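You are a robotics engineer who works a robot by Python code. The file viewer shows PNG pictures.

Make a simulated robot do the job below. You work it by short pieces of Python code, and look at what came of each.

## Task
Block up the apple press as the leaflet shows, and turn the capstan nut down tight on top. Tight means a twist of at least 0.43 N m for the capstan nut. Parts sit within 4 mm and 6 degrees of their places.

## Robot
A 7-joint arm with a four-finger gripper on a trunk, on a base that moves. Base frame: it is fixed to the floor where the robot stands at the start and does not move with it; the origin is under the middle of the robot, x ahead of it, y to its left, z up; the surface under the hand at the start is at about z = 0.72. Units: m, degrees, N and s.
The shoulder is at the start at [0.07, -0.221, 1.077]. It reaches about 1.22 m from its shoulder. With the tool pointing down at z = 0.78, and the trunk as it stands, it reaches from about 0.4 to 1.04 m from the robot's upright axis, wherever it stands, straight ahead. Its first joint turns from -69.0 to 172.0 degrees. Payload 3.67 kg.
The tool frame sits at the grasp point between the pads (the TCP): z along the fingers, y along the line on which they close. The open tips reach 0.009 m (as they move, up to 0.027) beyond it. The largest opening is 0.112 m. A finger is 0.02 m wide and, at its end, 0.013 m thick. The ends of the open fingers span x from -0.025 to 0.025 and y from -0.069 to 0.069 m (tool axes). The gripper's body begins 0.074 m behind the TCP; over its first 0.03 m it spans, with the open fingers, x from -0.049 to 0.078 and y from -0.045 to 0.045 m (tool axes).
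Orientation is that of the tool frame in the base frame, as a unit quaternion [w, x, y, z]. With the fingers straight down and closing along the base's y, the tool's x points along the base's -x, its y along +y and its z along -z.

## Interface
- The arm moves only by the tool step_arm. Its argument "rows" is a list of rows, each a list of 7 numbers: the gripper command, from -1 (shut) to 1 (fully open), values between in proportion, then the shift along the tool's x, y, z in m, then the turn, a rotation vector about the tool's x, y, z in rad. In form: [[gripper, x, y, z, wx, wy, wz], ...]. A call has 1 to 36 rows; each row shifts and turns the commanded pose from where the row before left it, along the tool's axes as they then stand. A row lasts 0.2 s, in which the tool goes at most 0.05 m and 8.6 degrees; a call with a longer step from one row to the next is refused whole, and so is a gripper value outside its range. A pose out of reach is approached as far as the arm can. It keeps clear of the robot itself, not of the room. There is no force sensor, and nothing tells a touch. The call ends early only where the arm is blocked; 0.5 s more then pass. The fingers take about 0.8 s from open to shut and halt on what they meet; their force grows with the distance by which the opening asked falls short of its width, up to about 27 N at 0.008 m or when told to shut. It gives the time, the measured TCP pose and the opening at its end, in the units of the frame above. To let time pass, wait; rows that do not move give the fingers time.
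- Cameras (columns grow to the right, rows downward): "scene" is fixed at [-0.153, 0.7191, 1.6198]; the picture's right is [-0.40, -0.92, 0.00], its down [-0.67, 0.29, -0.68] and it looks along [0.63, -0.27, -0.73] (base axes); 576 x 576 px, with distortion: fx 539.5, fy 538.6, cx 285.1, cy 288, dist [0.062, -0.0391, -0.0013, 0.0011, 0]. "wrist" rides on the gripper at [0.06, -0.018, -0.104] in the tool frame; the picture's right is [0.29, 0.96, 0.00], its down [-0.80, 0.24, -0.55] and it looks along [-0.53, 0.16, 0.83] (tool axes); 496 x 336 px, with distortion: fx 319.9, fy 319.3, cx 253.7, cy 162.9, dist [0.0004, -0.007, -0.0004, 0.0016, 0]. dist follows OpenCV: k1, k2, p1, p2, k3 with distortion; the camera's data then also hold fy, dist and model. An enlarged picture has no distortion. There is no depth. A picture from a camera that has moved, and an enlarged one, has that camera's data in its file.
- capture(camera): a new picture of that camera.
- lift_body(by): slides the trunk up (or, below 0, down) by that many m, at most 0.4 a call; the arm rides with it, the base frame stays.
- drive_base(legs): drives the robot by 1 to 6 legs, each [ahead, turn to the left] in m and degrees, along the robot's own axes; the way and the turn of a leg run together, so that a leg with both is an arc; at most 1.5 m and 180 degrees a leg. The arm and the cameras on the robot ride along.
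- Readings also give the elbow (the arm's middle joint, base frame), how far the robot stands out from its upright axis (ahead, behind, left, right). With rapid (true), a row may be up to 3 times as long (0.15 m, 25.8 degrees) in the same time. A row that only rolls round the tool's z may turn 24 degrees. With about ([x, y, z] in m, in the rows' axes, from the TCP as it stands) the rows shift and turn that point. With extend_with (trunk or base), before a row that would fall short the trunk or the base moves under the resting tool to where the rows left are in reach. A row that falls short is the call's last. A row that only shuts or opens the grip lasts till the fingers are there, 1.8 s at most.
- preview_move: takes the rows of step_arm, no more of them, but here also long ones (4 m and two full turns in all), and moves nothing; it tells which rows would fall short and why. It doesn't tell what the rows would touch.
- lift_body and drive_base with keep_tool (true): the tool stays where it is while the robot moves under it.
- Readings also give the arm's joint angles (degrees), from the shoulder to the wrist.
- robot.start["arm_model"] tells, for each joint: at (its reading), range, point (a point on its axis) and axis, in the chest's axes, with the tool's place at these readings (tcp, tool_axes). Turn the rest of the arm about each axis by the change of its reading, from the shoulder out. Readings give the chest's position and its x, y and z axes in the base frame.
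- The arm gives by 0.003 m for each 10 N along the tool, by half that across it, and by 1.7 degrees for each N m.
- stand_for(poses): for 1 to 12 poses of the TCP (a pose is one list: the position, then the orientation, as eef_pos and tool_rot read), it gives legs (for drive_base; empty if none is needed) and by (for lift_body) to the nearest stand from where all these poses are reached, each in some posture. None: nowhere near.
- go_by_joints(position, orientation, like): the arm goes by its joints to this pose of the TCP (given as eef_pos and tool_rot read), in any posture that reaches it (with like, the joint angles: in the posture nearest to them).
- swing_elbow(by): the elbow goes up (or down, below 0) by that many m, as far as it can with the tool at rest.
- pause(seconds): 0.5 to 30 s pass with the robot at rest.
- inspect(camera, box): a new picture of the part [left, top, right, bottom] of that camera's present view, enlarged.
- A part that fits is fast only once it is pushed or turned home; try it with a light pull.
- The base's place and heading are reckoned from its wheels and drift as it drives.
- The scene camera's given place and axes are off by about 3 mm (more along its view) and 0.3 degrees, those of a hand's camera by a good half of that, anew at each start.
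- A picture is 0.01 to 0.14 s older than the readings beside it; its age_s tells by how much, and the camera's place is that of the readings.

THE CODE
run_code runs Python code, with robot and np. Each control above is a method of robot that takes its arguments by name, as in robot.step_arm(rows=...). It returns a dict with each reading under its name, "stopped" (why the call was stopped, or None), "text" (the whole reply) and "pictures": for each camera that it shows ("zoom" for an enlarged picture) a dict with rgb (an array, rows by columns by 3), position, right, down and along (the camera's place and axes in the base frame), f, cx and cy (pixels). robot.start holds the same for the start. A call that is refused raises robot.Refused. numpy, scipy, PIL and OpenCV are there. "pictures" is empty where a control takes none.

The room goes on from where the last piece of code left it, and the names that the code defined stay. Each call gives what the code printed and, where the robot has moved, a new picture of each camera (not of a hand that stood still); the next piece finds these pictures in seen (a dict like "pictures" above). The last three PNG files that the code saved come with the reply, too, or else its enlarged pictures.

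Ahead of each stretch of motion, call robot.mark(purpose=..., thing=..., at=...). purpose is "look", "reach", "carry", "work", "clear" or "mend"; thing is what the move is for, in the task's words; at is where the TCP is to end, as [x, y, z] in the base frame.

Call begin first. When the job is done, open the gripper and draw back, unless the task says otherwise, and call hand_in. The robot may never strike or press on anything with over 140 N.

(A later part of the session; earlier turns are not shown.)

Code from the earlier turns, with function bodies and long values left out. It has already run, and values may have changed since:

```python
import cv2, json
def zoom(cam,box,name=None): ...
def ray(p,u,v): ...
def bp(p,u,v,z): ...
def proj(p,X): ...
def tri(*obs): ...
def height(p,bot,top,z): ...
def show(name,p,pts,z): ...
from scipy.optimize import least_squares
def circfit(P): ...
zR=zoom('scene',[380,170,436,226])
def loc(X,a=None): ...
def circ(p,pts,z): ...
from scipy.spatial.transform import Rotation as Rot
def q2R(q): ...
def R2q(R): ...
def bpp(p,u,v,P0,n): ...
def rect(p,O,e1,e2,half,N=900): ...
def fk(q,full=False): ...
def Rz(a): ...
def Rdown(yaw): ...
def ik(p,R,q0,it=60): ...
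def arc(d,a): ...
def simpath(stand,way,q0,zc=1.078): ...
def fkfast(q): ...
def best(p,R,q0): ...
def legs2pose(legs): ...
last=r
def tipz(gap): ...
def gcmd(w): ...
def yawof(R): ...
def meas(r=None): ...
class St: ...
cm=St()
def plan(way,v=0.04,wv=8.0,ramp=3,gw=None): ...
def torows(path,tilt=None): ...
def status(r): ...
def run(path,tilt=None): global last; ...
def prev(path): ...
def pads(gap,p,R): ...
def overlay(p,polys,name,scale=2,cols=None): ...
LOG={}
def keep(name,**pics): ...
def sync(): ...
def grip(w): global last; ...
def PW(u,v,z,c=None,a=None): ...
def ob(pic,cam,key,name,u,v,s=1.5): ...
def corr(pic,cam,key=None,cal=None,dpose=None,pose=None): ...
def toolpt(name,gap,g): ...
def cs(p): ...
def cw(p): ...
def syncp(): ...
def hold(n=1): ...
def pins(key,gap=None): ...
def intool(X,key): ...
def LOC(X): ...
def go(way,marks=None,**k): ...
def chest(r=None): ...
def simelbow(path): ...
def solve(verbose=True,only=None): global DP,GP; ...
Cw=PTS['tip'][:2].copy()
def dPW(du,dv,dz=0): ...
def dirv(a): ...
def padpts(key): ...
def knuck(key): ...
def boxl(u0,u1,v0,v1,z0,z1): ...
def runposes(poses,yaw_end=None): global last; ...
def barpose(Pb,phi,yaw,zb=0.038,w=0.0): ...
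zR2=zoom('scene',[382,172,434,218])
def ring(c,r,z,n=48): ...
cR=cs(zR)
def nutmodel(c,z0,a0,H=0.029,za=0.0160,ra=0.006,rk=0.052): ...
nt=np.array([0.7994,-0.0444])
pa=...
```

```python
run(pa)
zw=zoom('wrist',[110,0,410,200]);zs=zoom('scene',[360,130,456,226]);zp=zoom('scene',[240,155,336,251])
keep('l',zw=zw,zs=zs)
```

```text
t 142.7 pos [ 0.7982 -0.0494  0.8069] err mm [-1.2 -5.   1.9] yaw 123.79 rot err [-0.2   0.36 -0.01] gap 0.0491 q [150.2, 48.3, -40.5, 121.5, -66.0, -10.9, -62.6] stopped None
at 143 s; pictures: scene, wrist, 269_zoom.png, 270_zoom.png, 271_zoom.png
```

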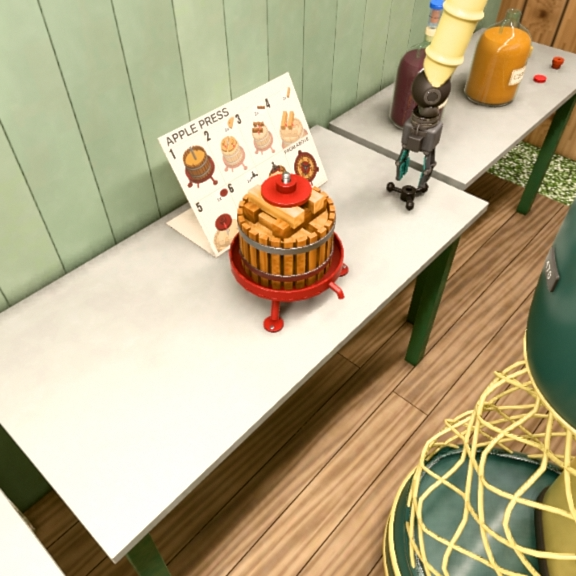

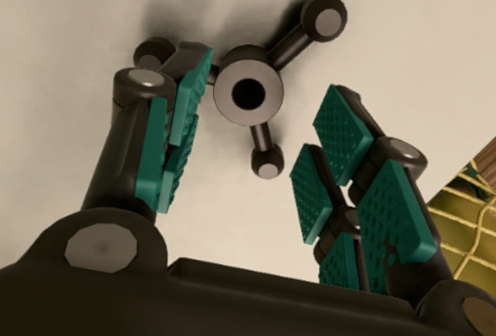

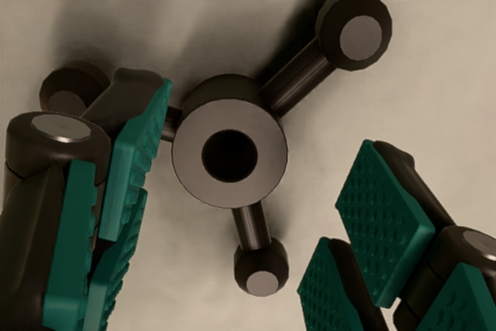

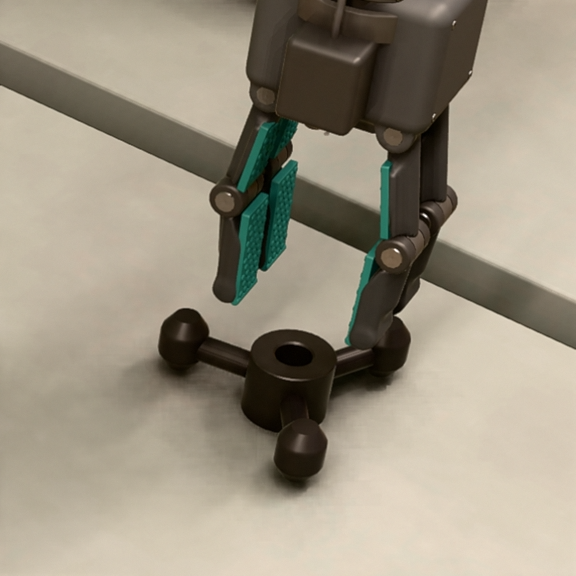

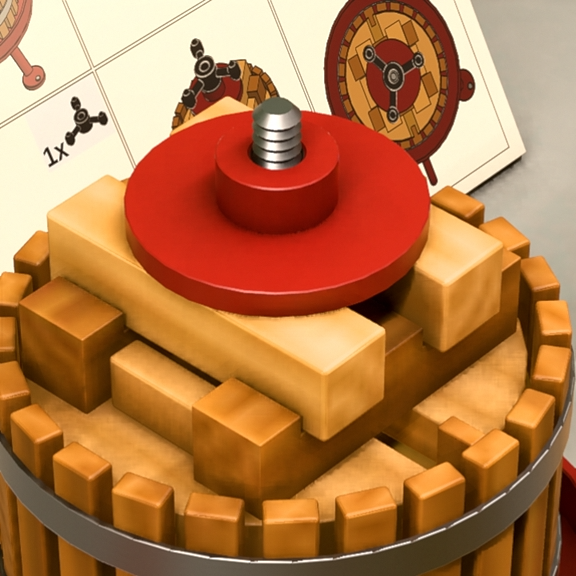

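```python
zp7=zp;l_=LOG['l']
for z in (1.000,1.002):
    c,r_,s=circ(cs(zp),[(216,152),(230,177),(277,190),(322,178),(340,150),(325,123),(232,126)],z);print('boss',r_,LOC(np.r_[c,z]))
for z in (0.7475,0.7495,0.7515):
    c,r_,s=circ(cw(zw),[(171,153),(287,153),(229,98),(231,208),(188,115),(270,115),(189,192),(271,192)],z);c2,r2,s2=circ(cw(zw),[(201,155),(258,155),(230,129),(230,182)],z)
    K=np.array([bp(cw(zw),u,v,z) for u,v in [(361,38),(262,283)]])
    print(z,r_,r2,c,intool(np.r_[c,z],'l'),np.linalg.norm(K[:,:2]-c,axis=1),np.degrees(np.arctan2(K[:,1]-c[1],K[:,0]-c[0])))
print(tri((cw(zw),230,154),(cs(zs),293,354)))
print(proj(cs(zs),np.vstack(knuck('l'))),'obs -x side: (392,257) (226,200)')
```

```text
boss 0.020668150452040755 [[ 0.0035 -0.0044  1.    ]]
boss 0.020601780942659978 [[ 0.0016 -0.0023  1.002 ]]
0.7475 0.018692827239764644 0.009135691821929899 [ 0.8001 -0.0443] [[-0.0031 -0.0049  0.0594]] [0.0523 0.0516] [-86.5103 153.6243]
0.7495 0.01846280047161839 0.009023271499430946 [ 0.8007 -0.0448] [[-0.0024 -0.0051  0.0574]] [0.0516 0.0509] [-86.5103 153.6243]
0.7515 0.01823277370351901 0.008910851177053515 [ 0.8013 -0.0453] [[-0.0016 -0.0053  0.0554]] [0.051  0.0503] [-86.5103 153.6243]
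(array([ 0.801 , -0.0452,  0.7484]), [0.0001, 0.0001])
[[443.1873 196.4801]
 [393.5288 257.392 ]
 [280.4168 143.8553]
 [228.238  202.3542]] obs -x side: (392,257) (226,200)
at 143 s; pictures: none, as the robot has not moved
```

```python
zp8=zoom('scene',[255,165,319,229])
zb_=0.9745
overlay(cs(zp8),[ring(Cw,0.05,zb_),ring(Cw,0.05,zb_+0.0085),ring(Cw,0.02,zb_+0.0085),ring(Cw,0.02,zb_+0.0265),ring(Cw,0.009,zb_+0.0265),ring(Cw,0.0045,1.0208)]+boxl(-0.062,0.062,0.0157,0.0457,0.9445,0.9735),'o1.png')
```

```text
at 143 s; pictures: o1.png
```

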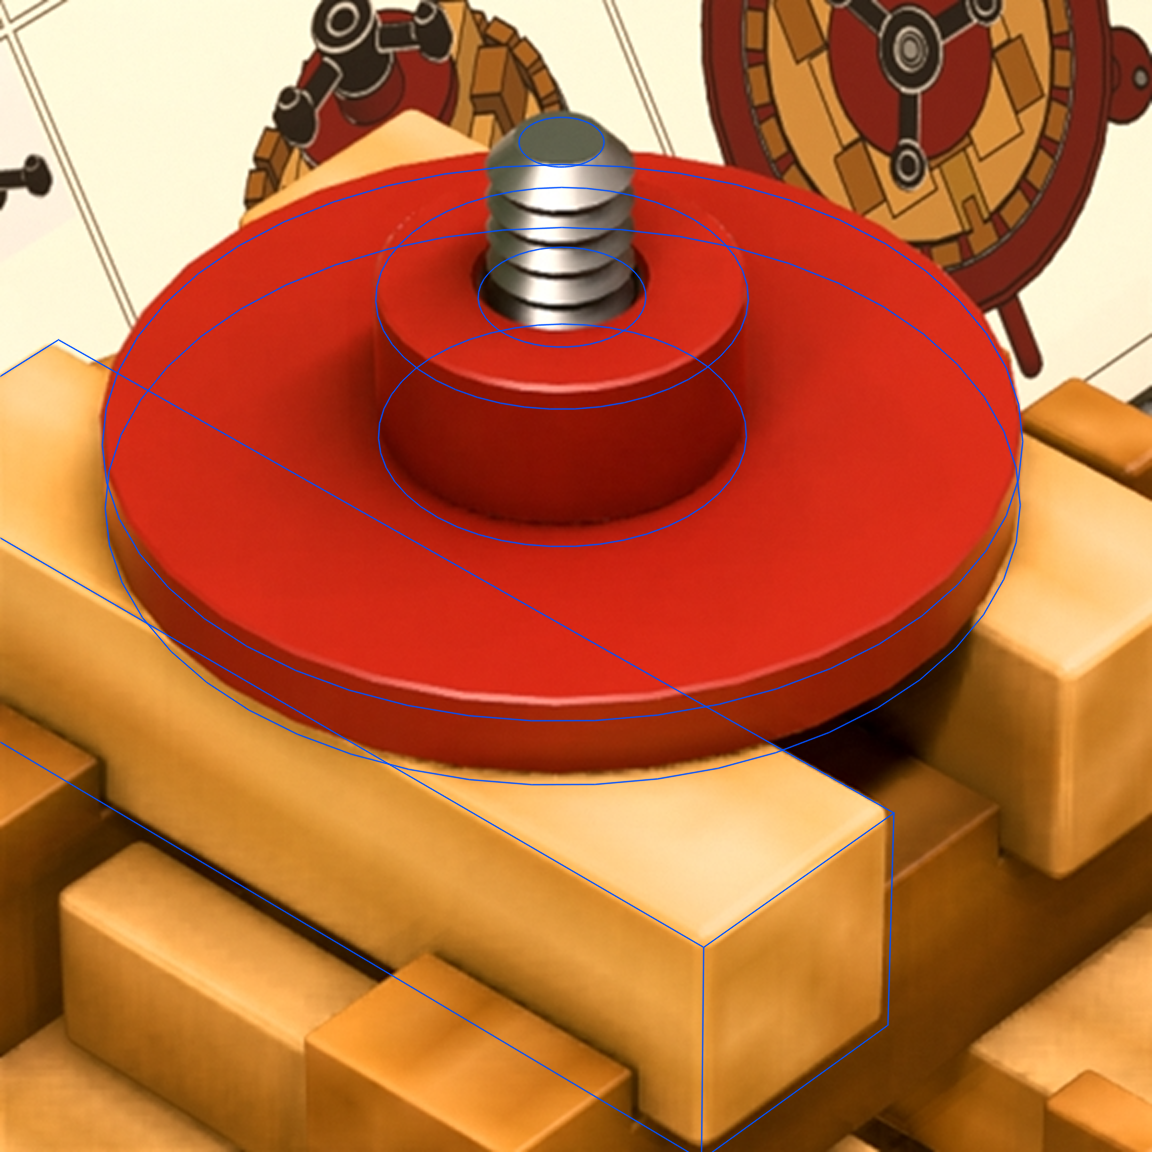

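```python
d=l_['R']@np.array([-0.0028,-0.005,0]);d[2]=0
p1=cm.p+d+[0,0,-0.038]
run(plan([(p1+[0,0,0.018],123.8,0.047),(p1,123.8,0.046)],v=0.012))
zw=zoom('wrist',[130,20,400,200]);zs=zoom('scene',[375,155,439,219])
keep('m',zw=zw,zs=zs)
```

```text
t 144.4 pos [ 0.8022 -0.0423  0.7697] err mm [ 0.2 -3.   2.7] yaw 123.79 rot err [-0.2   0.36 -0.01] gap 0.0468 q [141.7, 48.4, -36.3, 119.1, -67.0, -6.8, -59.8] stopped None
at 144 s; pictures: scene, wrist, 275_zoom.png, 276_zoom.png
```

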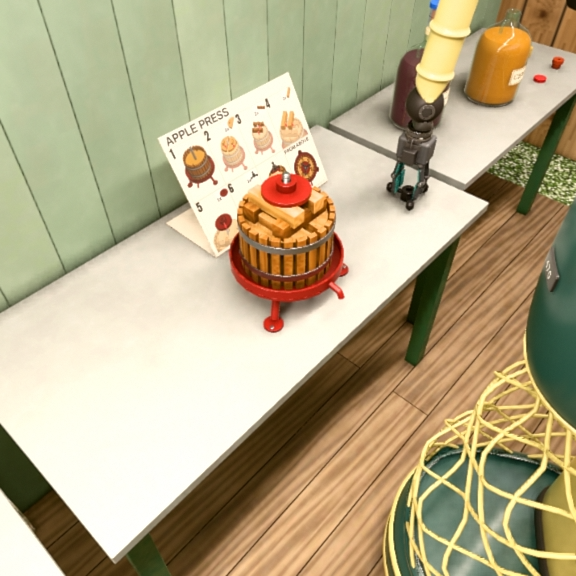

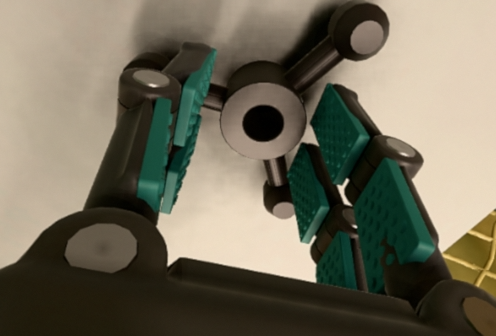

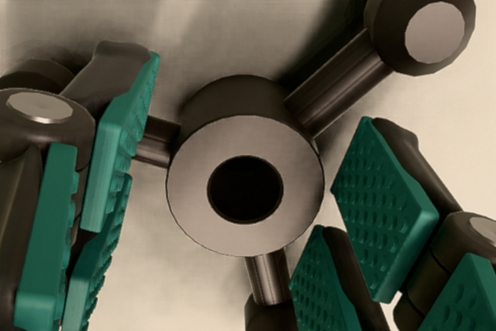

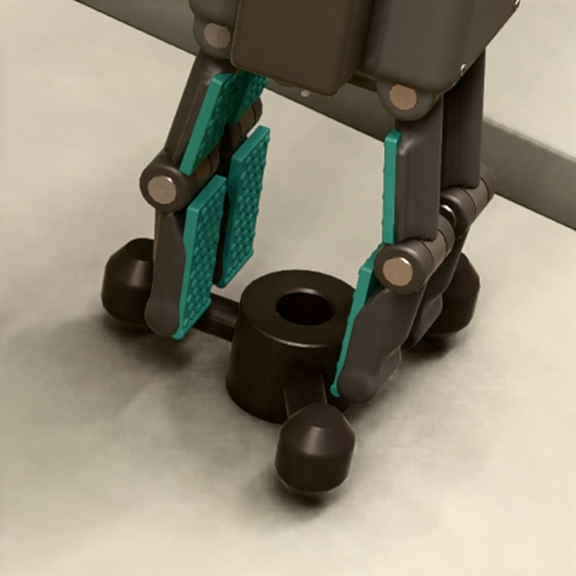

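```python
m_=LOG['m']
for dz in (0.019,0.021,0.023):
    z=m_['p'][2]-dz
    c,r_,s=circ(cw(zw),[(165,188),(325,187),(246,116),(245,258),(190,137),(301,137),(188,237),(301,237)],z);K=bp(cw(zw),435,32,z)
    print(dz,r_,intool(np.r_[c,z],'m'),np.linalg.norm(K[:2]-c))
X,e=tri((cw(zw),245,188),(cs(zs),305,308));print(X,e,intool(X,'m'))
print(proj(cs(zs),np.vstack(knuck('m')))[[1,3]],'obs (397,272) (162,189)')
print(proj(cs(zs),np.vstack(padpts('m')))[[3,7,5]],'obs (334,394) (176,338) (218,286)')
```

```text
0.019 0.01810136999697273 [[0.0026 0.0018 0.019 ]] 0.05073253010954334
0.021 0.018402007501732202 [[0.0017 0.0022 0.021 ]] 0.0515751238616192
0.023 0.018702645006542132 [[0.0007 0.0025 0.023 ]] 0.0524177176137061
[ 0.8015 -0.0457  0.7476] [0.0003, 0.0003] [[0.0024 0.0023 0.0221]]
[[396.847  269.6895]
 [162.5191 189.1663]] obs (397,272) (162,189)
[[330.1876 390.7372]
 [181.5053 337.8319]
 [224.8182 286.5688]] obs (334,394) (176,338) (218,286)
at 144 s; pictures: none, as the robot has not moved
```

```python
d=m_['R']@np.array([0.0014,0.002,0]);d[2]=-0.002
p1=cm.p+d
run([(p1,123.8,0.046),(p1,123.8,0.046)])
grip(0.0);run(hold(1))
zs0=zoom('scene',[375,155,439,219])
robot.mark(purpose='carry',thing='capstan nut',at=list(map(float,PW(0,0,1.066))))
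run(plan([(p1+[0,0,0.035],123.8,0.0)],v=0.015))
zw=zoom('wrist',[130,20,400,200]);zs=zoom('scene',[375,145,439,209])
keep('n',zw=zw,zs=zs)
```

```text
t 144.9 pos [ 0.7997 -0.0437  0.7685] err mm [-1.4 -2.1  3.5] yaw 123.79 rot err [-0.2   0.36 -0.01] gap 0.0468 q [141.2, 48.3, -36.4, 119.2, -67.1, -6.1, -59.6] stopped None
t 145.8 pos [ 0.8    -0.0441  0.7688] err mm [-1.1 -2.5  3.8] yaw 123.79 rot err [-0.09  0.31 -0.01] gap 0.0351 q [141.4, 48.4, -36.5, 119.2, -67.1, -6.2, -59.7] stopped None
t 146.1 pos [ 0.7999 -0.0441  0.7688] err mm [-1.2 -2.5  3.8] yaw 123.79 rot err [-0.09  0.31 -0.01] gap 0.0351 q [141.4, 48.3, -36.5, 119.2, -67.1, -6.2, -59.7] stopped None
t 147.5 pos [ 0.7995 -0.0432  0.8006] err mm [-1.6 -1.6  0.6] yaw 123.79 rot err [-0.2   0.36 -0.01] gap 0.0351 q [149.1, 48.3, -39.6, 121.3, -65.8, -10.6, -62.3] stopped None
at 147 s; pictures: scene, wrist, 281_zoom.png, 283_zoom.png, 284_zoom.png
```

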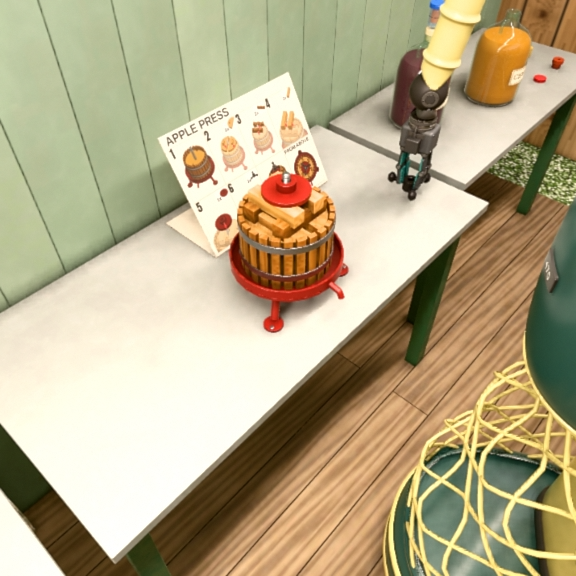

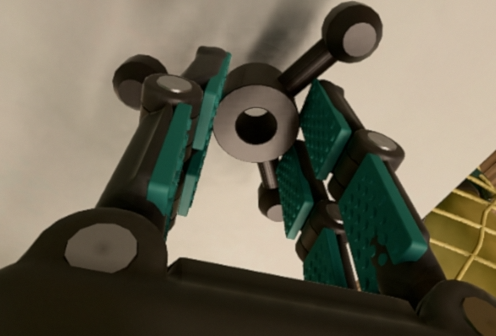

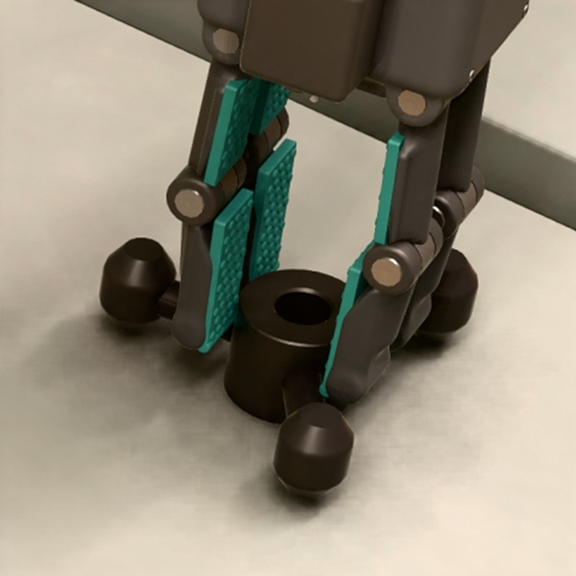

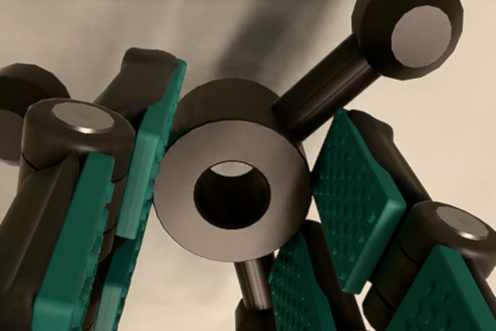

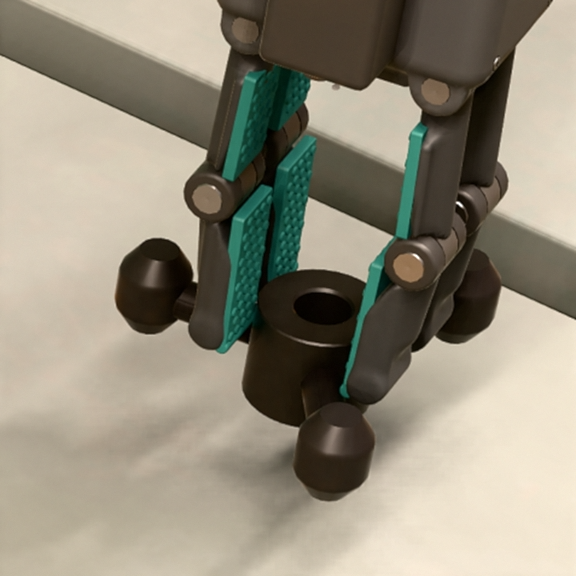

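```python
n_=LOG['n']
def fitnut(wz,sz,key,hubw,knobw,hubs,knobs):
    # hubw: rim pts in wrist pic; knobw/knobs: {arm index: pixel of knob top}; hubs: hole centre in scene
    L=LOG[key];W=cw(wz);S=cs(sz)
    def res(x):
        R=L['R']@cv2.Rodrigues(np.array([x[3],x[4],0.]))[0];c=L['p']+L['R']@x[:3];r=[]
        for u,v in hubw:
            P=bpp(W,u,v,c,R[:,2]);r.append((np.linalg.norm(P-c)-x[6])/0.0003)
        def kn(k): a=np.radians(x[5]+120*k);return c+R@np.array([0.0523*np.cos(a),0.0523*np.sin(a),0])
        for k,uv in knobw.items(): r+=list((proj(W,kn(k))[0]-uv)/1.5)
        sh=x[7:9]
        r+=list((proj(S,c)[0]+sh-hubs)/1.5)
        for k,uv in knobs.items(): r+=list((proj(S,kn(k))[0]+sh-uv)/1.5)
        r+=[(x[6]-0.0186)/0.0003]+list(sh/4)
        return np.array(r)
    so=least_squares(res,[0,0,0.021,0,0,-90,0.0186,0,0],x_scale=[1e-3]*3+[.01,.01,1,1e-3,1,1])
    x=so.x;print('centre(top) in tool',x[:3],'tilt deg',np.degrees(x[3:5]),'arm',x[5],'r',x[6],'scene shift',x[7:9],'cost',so.cost);return x
xn=fitnut(zw,zs,'n',[(153,192),(311,190),(233,120),(231,262),(177,142),(288,141),(175,241),(288,241)],{1:(421,36)},(323,307),{0:(160,250),2:(337,415)})
```

```text
centre(top) in tool [-0.0001 -0.0002  0.0202] tilt deg [ 0.8316 -1.4371] arm -89.27041720911521 r 0.018390668821008007 scene shift [ 2.9308 -2.9579] cost 3.647050140383534
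at 147 s; pictures: none, as the robot has not moved
```

```python
pa=plan([(p1+[-0.002,0.006,0.10],130,0),(PW(0.0,-0.22,1.0),175,0),(PW(0,-0.06,1.088),214,0),(PW(0,0,1.079),224,0)],v=0.03)
simelbow(pa)
rows,_,_=torows(pa);tx=robot.preview_move(rows=rows+[[-1,0,0,0,0,0,np.radians(20)]]*15)['text'];print(len(rows),tx)
```

```text
0 [150.  48. -40. 122. -66. -11. -63.] 0.0 [ 0.7206 -0.1195  1.4995]
4 [167.  45. -41. 127. -64. -24. -77.] 0.0 [ 0.6604 -0.178   1.5589]
8 [167.  43. -27. 129. -65. -33. -85.] 0.0 [ 0.6504 -0.1589  1.577 ]
12 [164.  43. -11. 129. -63. -42. -95.] 0.0 [ 0.655  -0.1339  1.5798]
16 [ 161.   42.    6.  126.  -58.  -51. -113.] 0.0 [ 0.6588 -0.108   1.5817]
20 [ 151.   37.   20.  122.  -56.  -53. -125.] 0.0 [ 0.6696 -0.0258  1.5765]
21 [ 150.   37.   21.  122.  -56.  -53. -125.] 0.0 [ 0.6702 -0.0173  1.5754]
Traceback (most recent call last):
  File "code104", line 4, in <module>
    rows,_,_=torows(pa);tx=robot.preview_move(rows=rows+[[-1,0,0,0,0,0,np.radians(20)]]*15)['text'];print(len(rows),tx)
                           ~~~~~~~~~~~~~~~~~~^^^^^^^^^^^^^^^^^^^^^^^^^^^^^^^^^^^^^^^^^^^^^^
Refused: the rows must be a list of 1 to 36 entries
at 147 s; pictures: none, as the robot has not moved
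```

```python
tx=robot.preview_move(rows=rows+[[-1,0,0,0,0,0,np.radians(60)]]*5)['text'];print(len(rows),tx)
if 'every row is in reach' in tx:
    r=run(pa);print(r['text'])
    zw=zoom('wrist',[110,0,410,200]);zs=zoom('scene',[240,120,336,216])
    keep('o',zw=zw,zs=zs)
```

```text
22 every row is in reach
t 152.3 pos [0.6395 0.3748 1.0807] err mm [-0.2 -2.   1.7] yaw -136.06 rot err [-0.11 -0.04 -0.06] gap 0.0351 q [151.8, 32.8, 16.8, 121.6, -51.9, -49.2, -128.7] stopped None
time_s: 152.3
eef_pos: [0.6395, 0.3748, 1.0807]
tool_rot: [0.001, 0.927, 0.374, 0.0]
finger_gap: 0.0351
joint angles: [151.8, 32.8, 16.8, 121.6, -51.9, -49.2, -128.7]
elbow: [0.6425, -0.0035, 1.599]
joints allow a turn about the tool's z of: [230.0, -50.0]
trunk travel left (down, up): [-0.674, 0.166]
robot x, y, heading: [0.06, 0.0355, 54.6]
stands out: [0.704, 0.28, 0.3, 0.588]
chest position: [0.0623, 0.0317, 1.2261]
chest axes: [[0.5798, 0.8147, 0.0], [-0.8147, 0.5798, 0.0006], [0.0005, -0.0003, 1.0]]
at 152 s; pictures: scene, wrist, 288_zoom.png, 289_zoom.png
```

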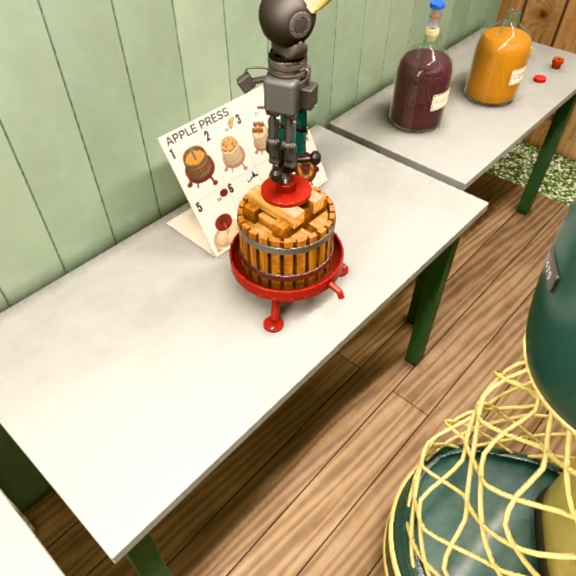

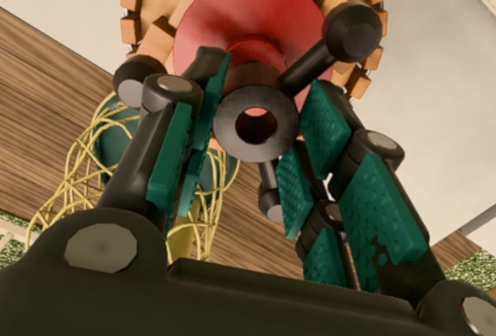

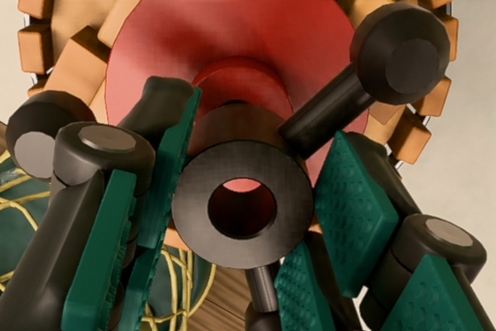

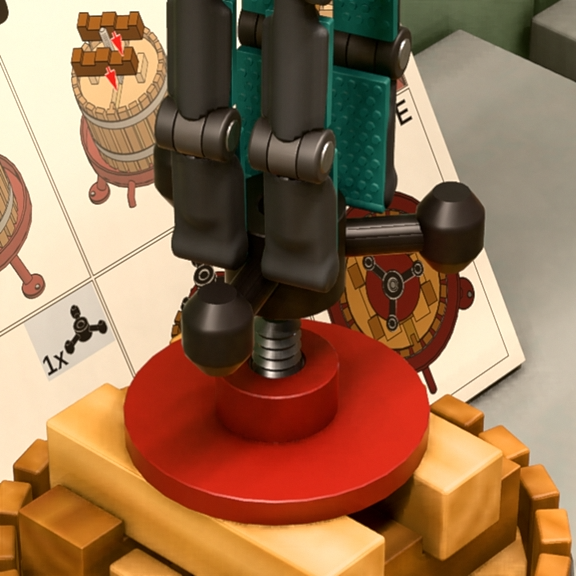

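```python
o_=LOG['o']
print('tcp',LOC(o_['p']))
def nut_world(key,x=None):
    x=xn if x is None else x;L=LOG[key];R=L['R']@cv2.Rodrigues(np.array([x[3],x[4],0.]))[0];c=L['p']+L['R']@x[:3]
    return c,R,[c+R@np.array([0.0523*np.cos(np.radians(x[5]+120*k)),0.0523*np.sin(np.radians(x[5]+120*k)),0]) for k in range(3)]
c,R,K=nut_world('o');print(LOC(c),LOC(c+R[:,2]*0.029),proj(cs(zs),K),'obs (215,293) (452,192)')
print(proj(cw(zw),[c]+K))
for z in (0.9845,0.9855):
    cc,r_,s=circ(cw(zw),[(106,105),(109,60),(122,25),(138,0),(340,7),(365,110),(362,132)],z);print('disc',r_,s,LOC(np.r_[cc,z]))
print('boss',LOC(np.r_[circ(cw(zw),[(195,85),(212,66),(243,60),(275,72),(292,100)],1.003)[0],1.003]))
overlay(cw(zw),[ring(Cw,0.05,0.9852),ring(Cw,0.02,1.003),ring(Cw,0.0988,0.933),ring(Cw,0.0885,0.933)],'o1.png')
overlay(cs(zs),nutmodel(c[:2],c[2]-0.029,np.degrees(np.arctan2(*(K[0]-c)[[1,0]]))),'o2.png')
```

```text
tcp [[-0.001  -0.0018  1.0807]]
[[-0.0012 -0.0017  1.0605]] [[-0.002  -0.0016  1.0315]] [[212.5589 295.3037]
 [185.3892 136.9814]
 [450.51   193.7581]] obs (215,293) (452,192)
[[242.5899 212.7084]
 [ 36.3469 156.823 ]
 [414.5343  68.4125]
 [279.0247 359.8629]]
disc 0.04866768266815713 0.0002744506129134568 [[0.0015 0.0024 0.9845]]
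disc 0.048421423975573405 0.0002730618915811385 [[0.0017 0.0026 0.9855]]
boss [[0.0045 0.0031 1.003 ]]
at 152 s; pictures: o1.png, o2.png
```

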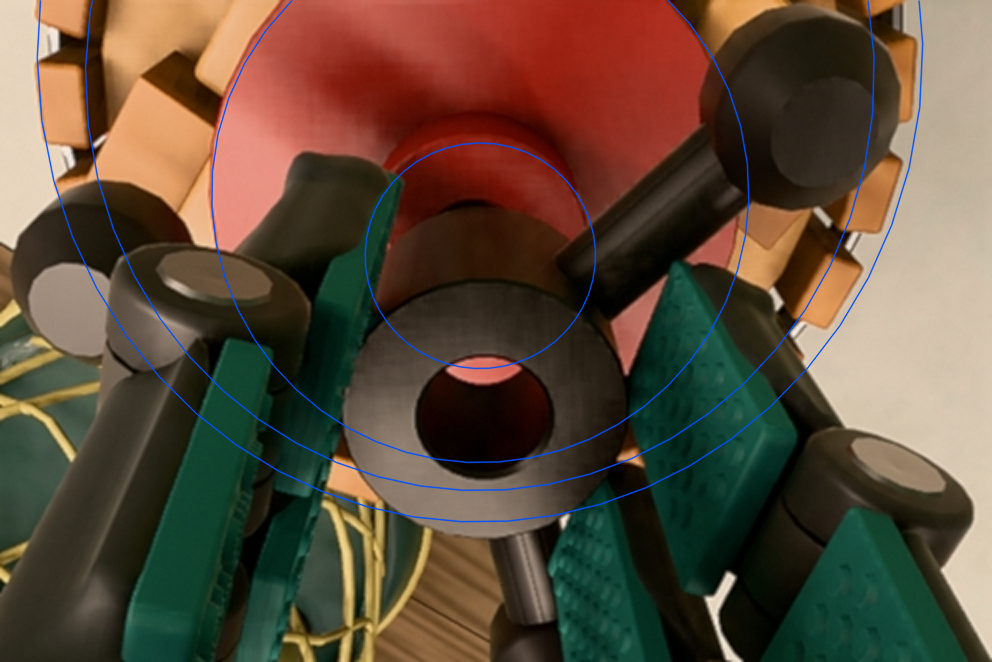

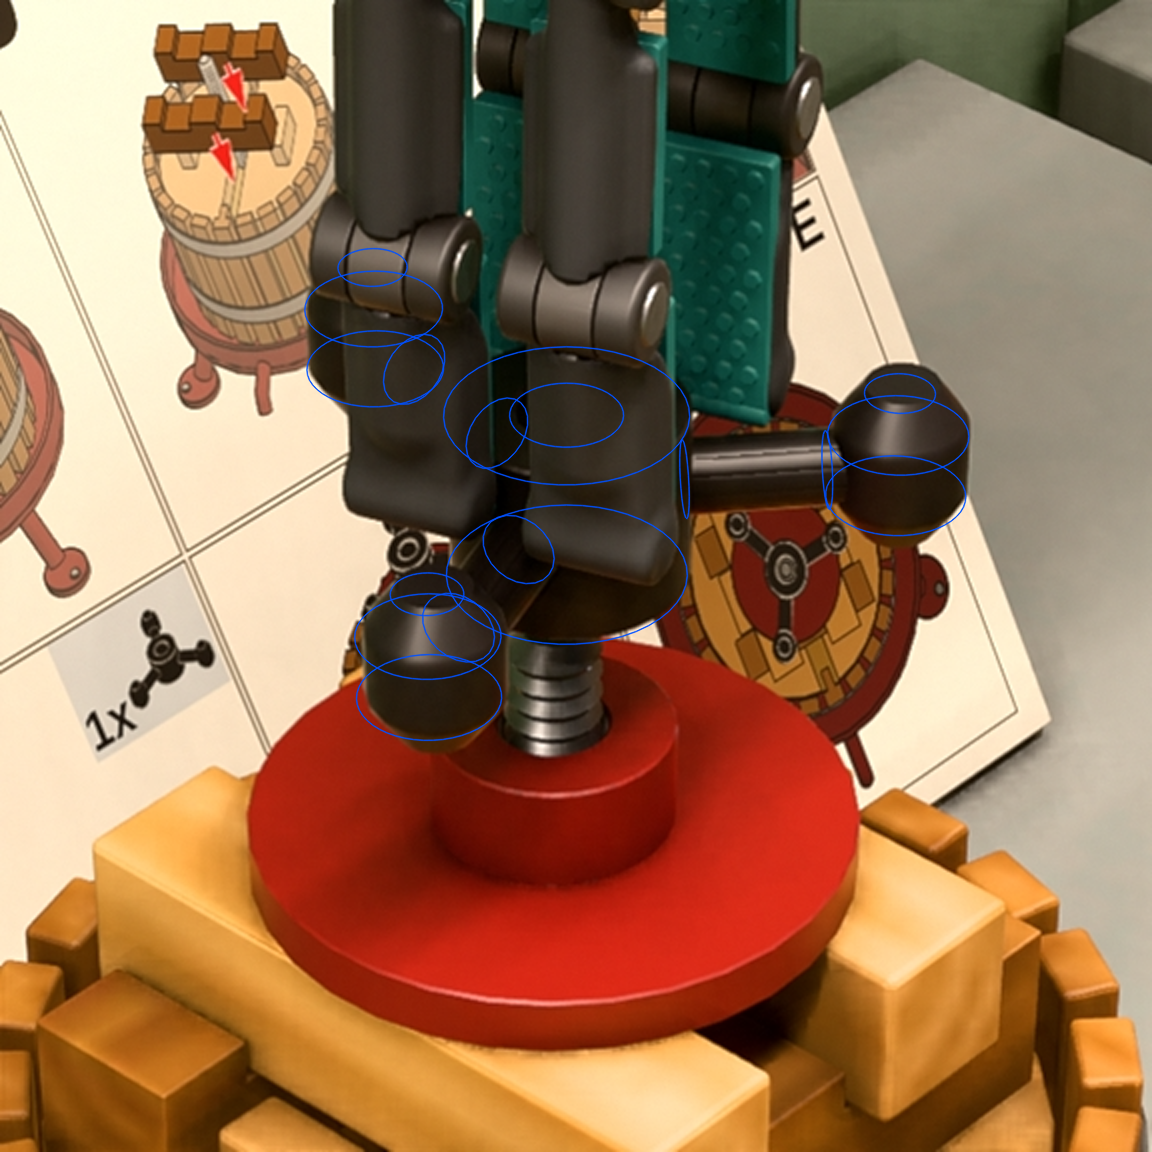

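```python
p1=cm.p+dPW(0.0013,0.0024,0)
run(plan([(p1+[0,0,-0.005],224,0),(p1+[0,0,-0.016],224,0)],v=0.005,ramp=2))
zw=zoom('wrist',[190,50,330,190]);zs=zoom('scene',[240,120,336,216]);keep('p',zw=zw,zs=zs)
```

```text
t 153.5 pos [0.6403 0.3786 1.0704] err mm [ 0.4 -0.9  7.4] yaw -136.21 rot err [-0.21 -0.09 -0.21] gap 0.0351 q [150.4, 32.2, 16.8, 121.3, -52.4, -48.0, -128.3] stopped None
at 154 s; pictures: scene, wrist, 292_zoom.png, 293_zoom.png
```

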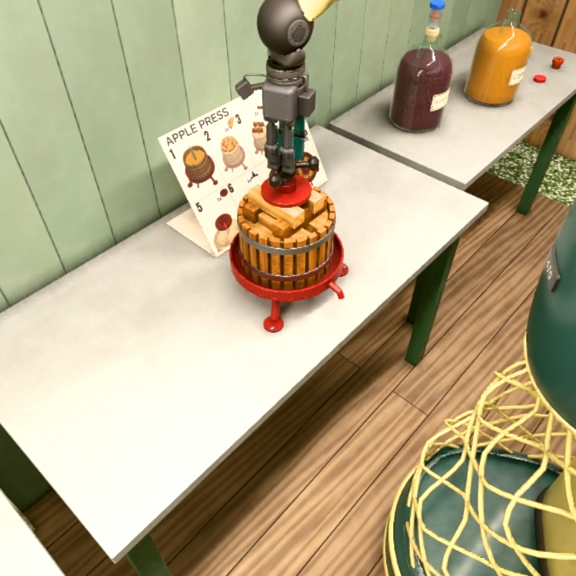

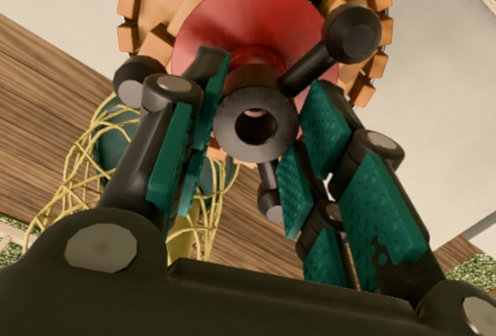

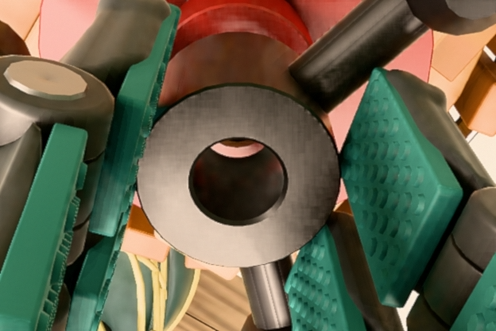

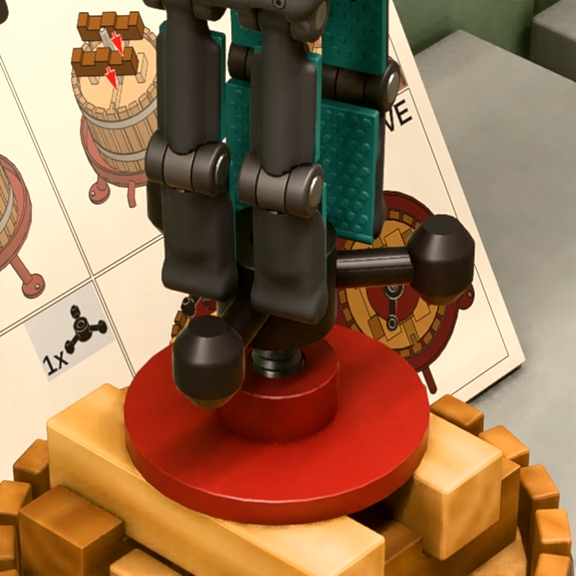

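```python
c,R,K=nut_world('p');print(LOC(c),LOC(c+R[:,2]*0.029),proj(cs(zs),K),'obs (210,327) (443,225)')
print(last['text'])
for n in (12,15,16):
    print(n*20,robot.preview_move(rows=[[-1,0,0,0,0,0,np.radians(20)]]*n)['text'])
```

```text
[[0.0011 0.0014 1.0502]] [[0.0003 0.0015 1.0212]] [[200.1365 325.7832]
 [174.6419 166.3367]
 [437.3371 223.7149]] obs (210,327) (443,225)
time_s: 153.5
eef_pos: [0.6403, 0.3786, 1.0704]
tool_rot: [0.002, 0.928, 0.373, 0.0]
finger_gap: 0.0351
joint angles: [150.4, 32.2, 16.8, 121.3, -52.4, -48.0, -128.3]
elbow: [0.6464, 0.008, 1.5961]
joints allow a turn about the tool's z of: [230.0, -50.0]
trunk travel left (down, up): [-0.674, 0.166]
robot x, y, heading: [0.06, 0.0354, 54.5]
stands out: [0.707, 0.28, 0.3, 0.583]
chest position: [0.0613, 0.0292, 1.2251]
chest axes: [[0.5801, 0.8145, 0.0008], [-0.8145, 0.5801, 0.0006], [0.0, -0.001, 1.0]]
240 every row is in reach
300 every row is in reach
320 every row is in reach
at 154 s; pictures: scene, wrist
```

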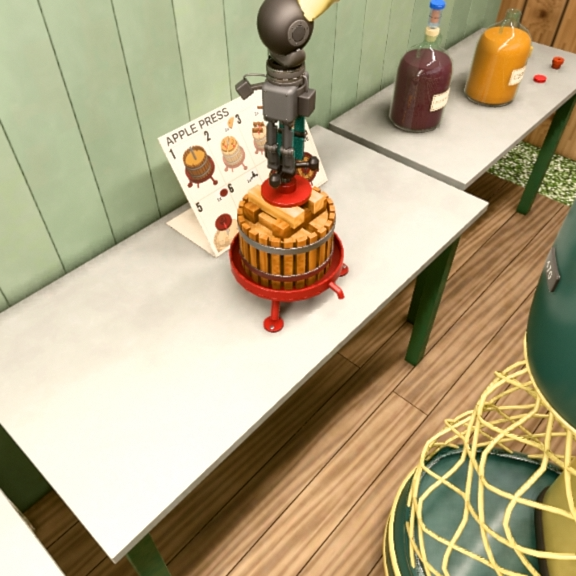

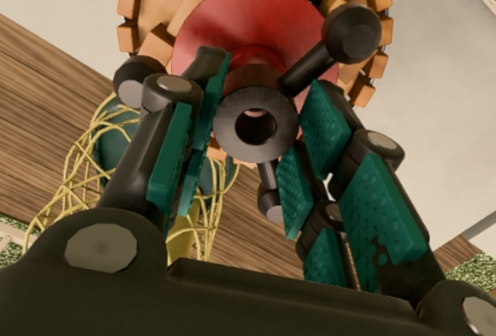

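```python
def raw(rows):
    global last
    rows=[[float(x) for x in r] for r in rows]
    r=robot.step_arm(rows=rows);last=r
    for row in rows:
        cm.p=cm.p+cm.R@np.array(row[1:4]);cm.R=cm.R@Rot.from_rotvec(row[4:7]).as_matrix();cm.yaw-=np.degrees(row[6]);cm.w=(row[0]+1)*0.056
    status(r)
    if r['stopped']: print(r['text']);raise RuntimeError('stopped')
    return r
def rolls(total,step,g,ramp=(0.4,0.75)):
    n=1
    while True:
        pr=np.ones(n)
        for i,x in enumerate(ramp):
            if i<n: pr[i]=min(pr[i],x);pr[n-1-i]=min(pr[n-1-i],x)
        if pr.sum()*step>=abs(total):break
        n+=1
    return [[g,0,0,0,0,0,np.radians(total*x/pr.sum())] for x in pr]
robot.mark(purpose='work',thing='capstan nut',at=list(map(float,PW(0,0,1.066))))
r=raw([[-1,0,0,-0.0015,0,0,np.radians(4)]]+rolls(296,16,-1));print(r['text'])
zw=zoom('wrist',[190,50,330,190]);zs=zoom('scene',[240,120,336,216]);keep('q',zw=zw,zs=zs)
```

```text
t 158.3 pos [0.6388 0.3775 1.066 ] err mm [-1.1 -2.   1.5] yaw -75.94 rot err [-0.41  0.03  0.06] gap 0.0351 q [150.6, -14.2, -15.6, 121.4, 33.3, -37.5, 95.6] stopped None
time_s: 158.3
eef_pos: [0.6388, 0.3775, 1.066]
tool_rot: [0.002, 0.615, 0.788, -0.003]
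finger_gap: 0.0351
joint angles: [150.6, -14.2, -15.6, 121.4, 33.3, -37.5, 95.6]
elbow: [0.351, 0.2548, 1.65]
joints allow a turn about the tool's z of: [0.0, -360.0]
trunk travel left (down, up): [-0.674, 0.166]
robot x, y, heading: [0.06, 0.0355, 54.6]
stands out: [0.689, 0.28, 0.3, 0.337]
chest position: [0.0615, 0.0312, 1.2278]
chest axes: [[0.5799, 0.8147, -0.0001], [-0.8147, 0.5799, 0.0003], [0.0003, -0.0002, 1.0]]
at 158 s; pictures: scene, wrist, 300_zoom.png, 301_zoom.png
```

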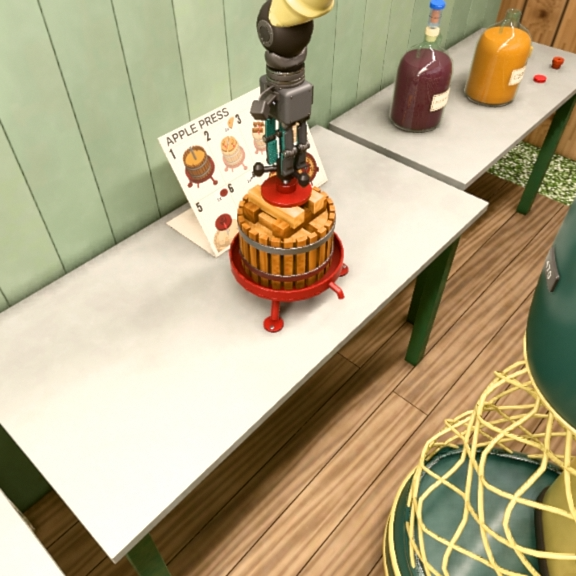

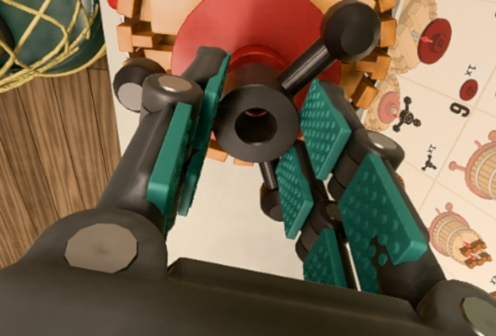

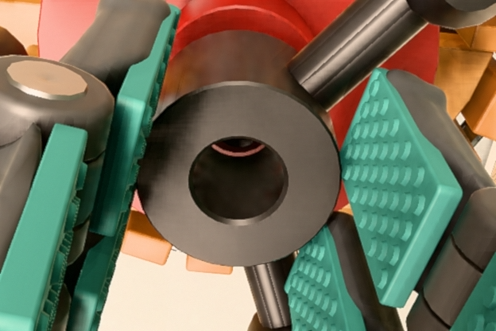

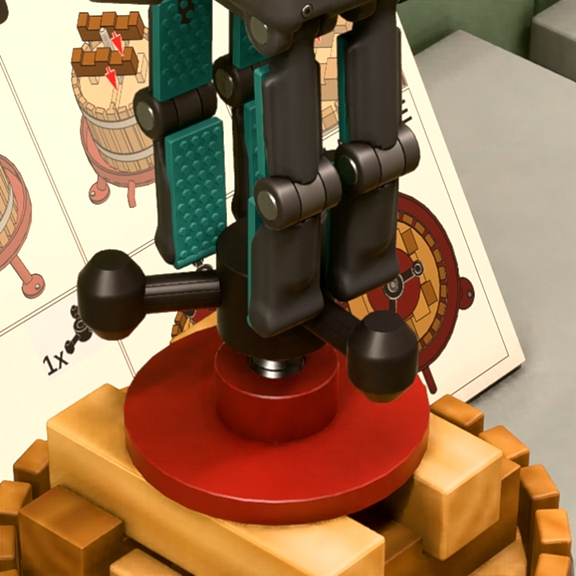

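```python
def nutfit(pic,knobs,a0):
    S=cs(pic)
    def res(x):
        r=[]
        for k,uv in knobs.items():
            P=np.r_[Cw,x[0]+0.029]+0.0523*dirv(x[1]+120*k);r+=list(proj(S,P)[0]-uv)
        return r
    so=least_squares(res,[1.015,a0]);print('nut bottom z',round(so.x[0],4),'arm angle',round(so.x[1],1),'res',np.round(so.fun,1));return so.x
nutfit(LOG['p']['zs'],{0:(210,327),1:(443,225)},134);nutfit(zs,{0:(109,259),1:(385,321)},74)
go_=gcmd(0.046)
r=raw([[go_,0,0,0,0,0,0],[go_,0,0,-0.011,0,0,0]]+rolls(-300,23,go_,(0.4,0.8))+[[go_,0,0,0.006,0,0,0],[go_,0,0,0.0045,0,0,0]]);print(r['text'])
zw=zoom('wrist',[130,20,400,200]);zs=zoom('scene',[240,120,336,216]);keep('r',zw=zw,zs=zs)
```

```text
nut bottom z 1.0211 arm angle 134.2 res [-0.7  0.8 -0.5 -0.8]
nut bottom z 1.0183 arm angle 75.7 res [ 0.8  0.3 -0.5 -0.4]
t 162.7 pos [0.6391 0.3778 1.0651] err mm [-0.8 -1.7  0.1] yaw -135.95 rot err [-0.19  0.17  0.05] gap 0.0461 q [143.6, 44.4, 29.2, 121.4, -64.7, -59.7, -119.4] stopped None
time_s: 162.7
eef_pos: [0.6391, 0.3778, 1.0651]
tool_rot: [0.001, 0.927, 0.375, -0.002]
finger_gap: 0.0461
joint angles: [143.6, 44.4, 29.2, 121.4, -64.7, -59.7, -119.4]
elbow: [0.7146, -0.0364, 1.516]
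joints allow a turn about the tool's z of: [310.0, -60.0]
trunk travel left (down, up): [-0.674, 0.166]
robot x, y, heading: [0.06, 0.0355, 54.6]
stands out: [0.708, 0.28, 0.3, 0.67]
chest position: [0.0611, 0.031, 1.2265]
chest axes: [[0.5799, 0.8147, -0.0003], [-0.8147, 0.5799, 0.0004], [0.0005, 0.0, 1.0]]
at 163 s; pictures: scene, wrist, 304_zoom.png, 305_zoom.png
```

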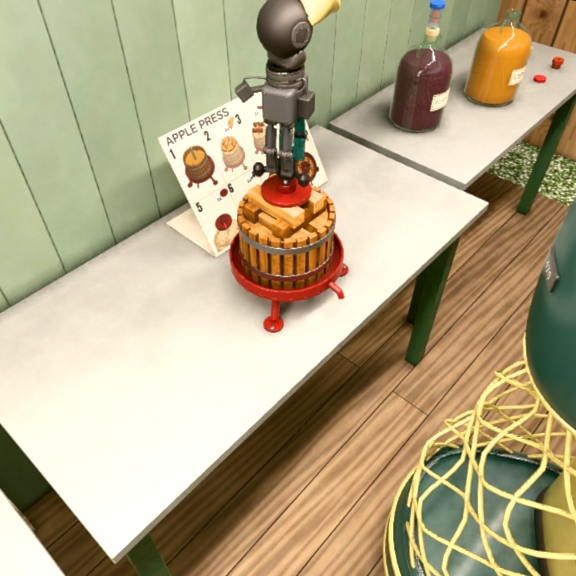

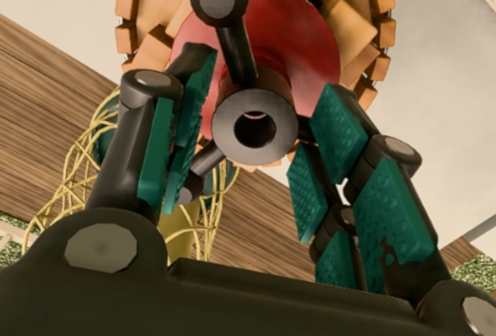

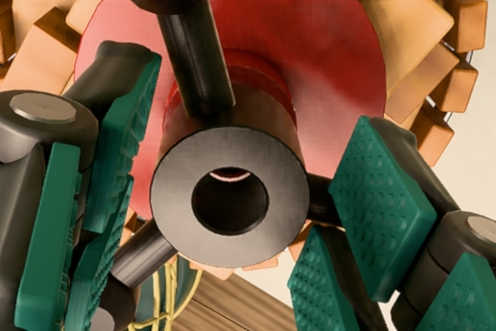

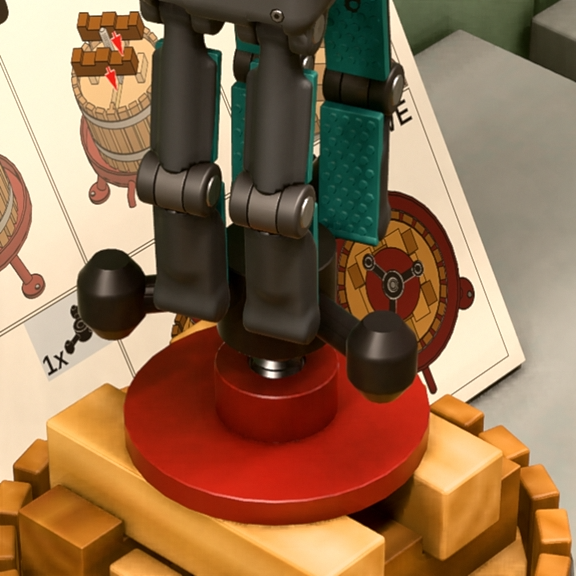

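```python
def stroke(total=300,dz=0.0031,step=22):
    rr=rolls(total,step,-1,(0.38,0.75))
    try:
        rows=[[-1,0,0,0,0,0,0]]+[[-1,0,0,dz*r[6]/np.radians(total),0,0,r[6]] for r in rr]
        return raw(rows)
    except robot.Refused as e:
        print('refused',e)
        rr=rolls(total-16,step,-1,(0.75,))
        rows=[[-1,0,0,0,0,0,0],[-1,0,0,dz*0.55,0,0,np.radians(8)]]+rr+[[-1,0,0,dz*0.45,0,0,np.radians(8)]]
        return raw(rows)
r=stroke();print(r['text'])
zw=zoom('wrist',[130,20,400,200]);zs=zoom('scene',[240,120,336,216]);keep('s',zw=zw,zs=zs)
```

```text
t 166.8 pos [0.6401 0.3769 1.0629] err mm [ 0.2 -2.6  1. ] yaw -76.19 rot err [ 0.14  0.18 -0.19] gap 0.0355 q [151.1, -10.8, -13.4, 121.5, 28.4, -35.4, 100.1] stopped None
time_s: 166.8
eef_pos: [0.6401, 0.3769, 1.0629]
tool_rot: [-0.002, 0.617, 0.787, 0.0]
finger_gap: 0.0355
joint angles: [151.1, -10.8, -13.4, 121.5, 28.4, -35.4, 100.1]
elbow: [0.3704, 0.2394, 1.6568]
joints allow a turn about the tool's z of: [10.0, -360.0]
trunk travel left (down, up): [-0.674, 0.166]
robot x, y, heading: [0.06, 0.0355, 54.6]
stands out: [0.688, 0.28, 0.3, 0.337]
chest position: [0.0607, 0.0308, 1.2268]
chest axes: [[0.5798, 0.8147, 0.0001], [-0.8147, 0.5798, 0.0002], [0.0001, -0.0002, 1.0]]
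at 167 s; pictures: scene, wrist, 308_zoom.png, 309_zoom.png
```

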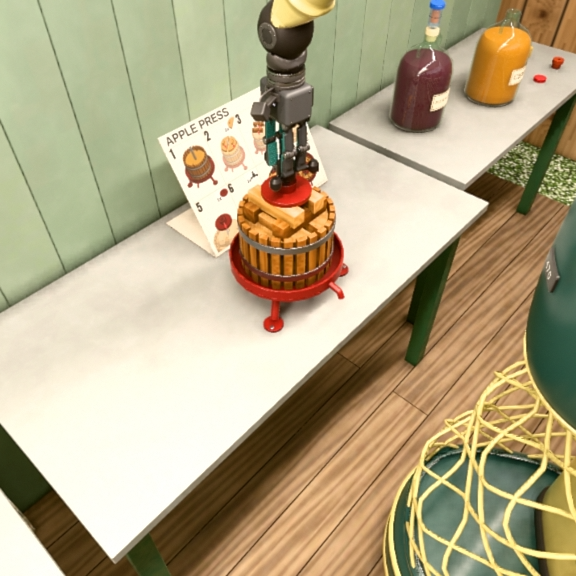

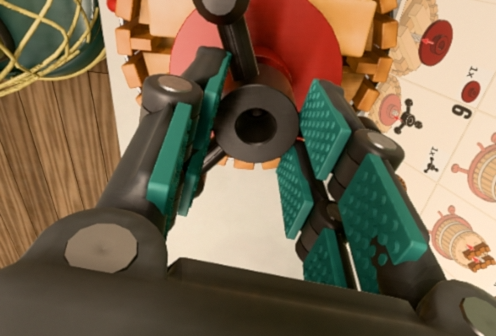

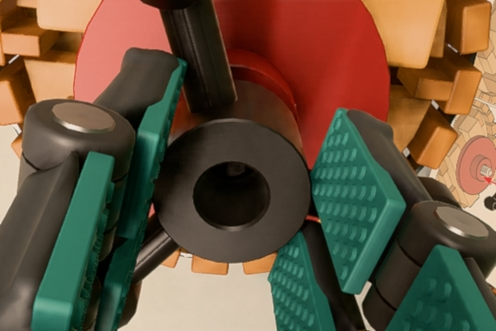

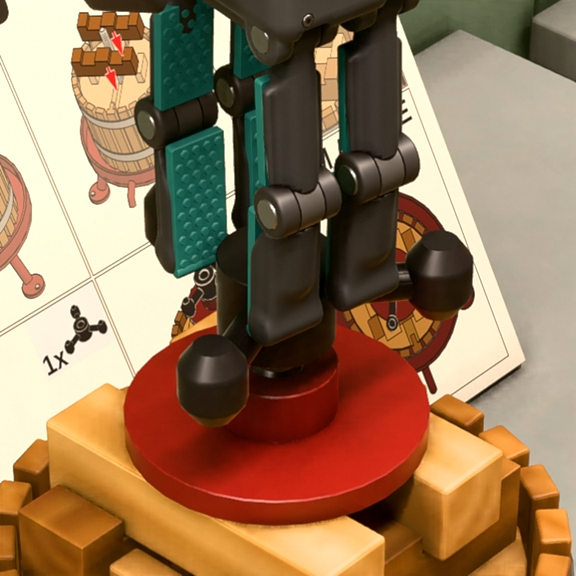

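```python
nutfit(zs,{0:(213,345),1:(441,241)},134)
def back(total=300,dz=0.0):
    rr=rolls(-total,23,go_,(0.4,0.8))
    rr[0][3]=-0.003;rr[-2][3]=0.0;rr[-1][3]=0.004
    return raw([[go_,0,0,0,0,0,0],[go_,0,0,-0.008,0,0,0]]+rr+[[go_,0,0,0.007+dz,0,0,0]])
back(300,0.0003);r=stroke(300,0.0035)
zw=zoom('wrist',[130,20,400,200]);zs=zoom('scene',[240,120,336,216]);keep('t',zw=zw,zs=zs)
```

```text
nut bottom z 1.0147 arm angle 135.1 res [-0.7  1.   0.4 -0.9]
Traceback (most recent call last):
  File "code112", line 7, in <module>
    back(300,0.0003);r=stroke(300,0.0035)
    ~~~~^^^^^^^^^^^^
  File "code112", line 6, in back
    return raw([[go_,0,0,0,0,0,0],[go_,0,0,-0.008,0,0,0]]+rr+[[go_,0,0,0.007+dz,0,0,0]])
  File "code109", line 5, in raw
    r=robot.step_arm(rows=rows);last=r
Refused: row 3 steps farther than a row can; nothing moved
at 167 s; pictures: scene, wrist
```

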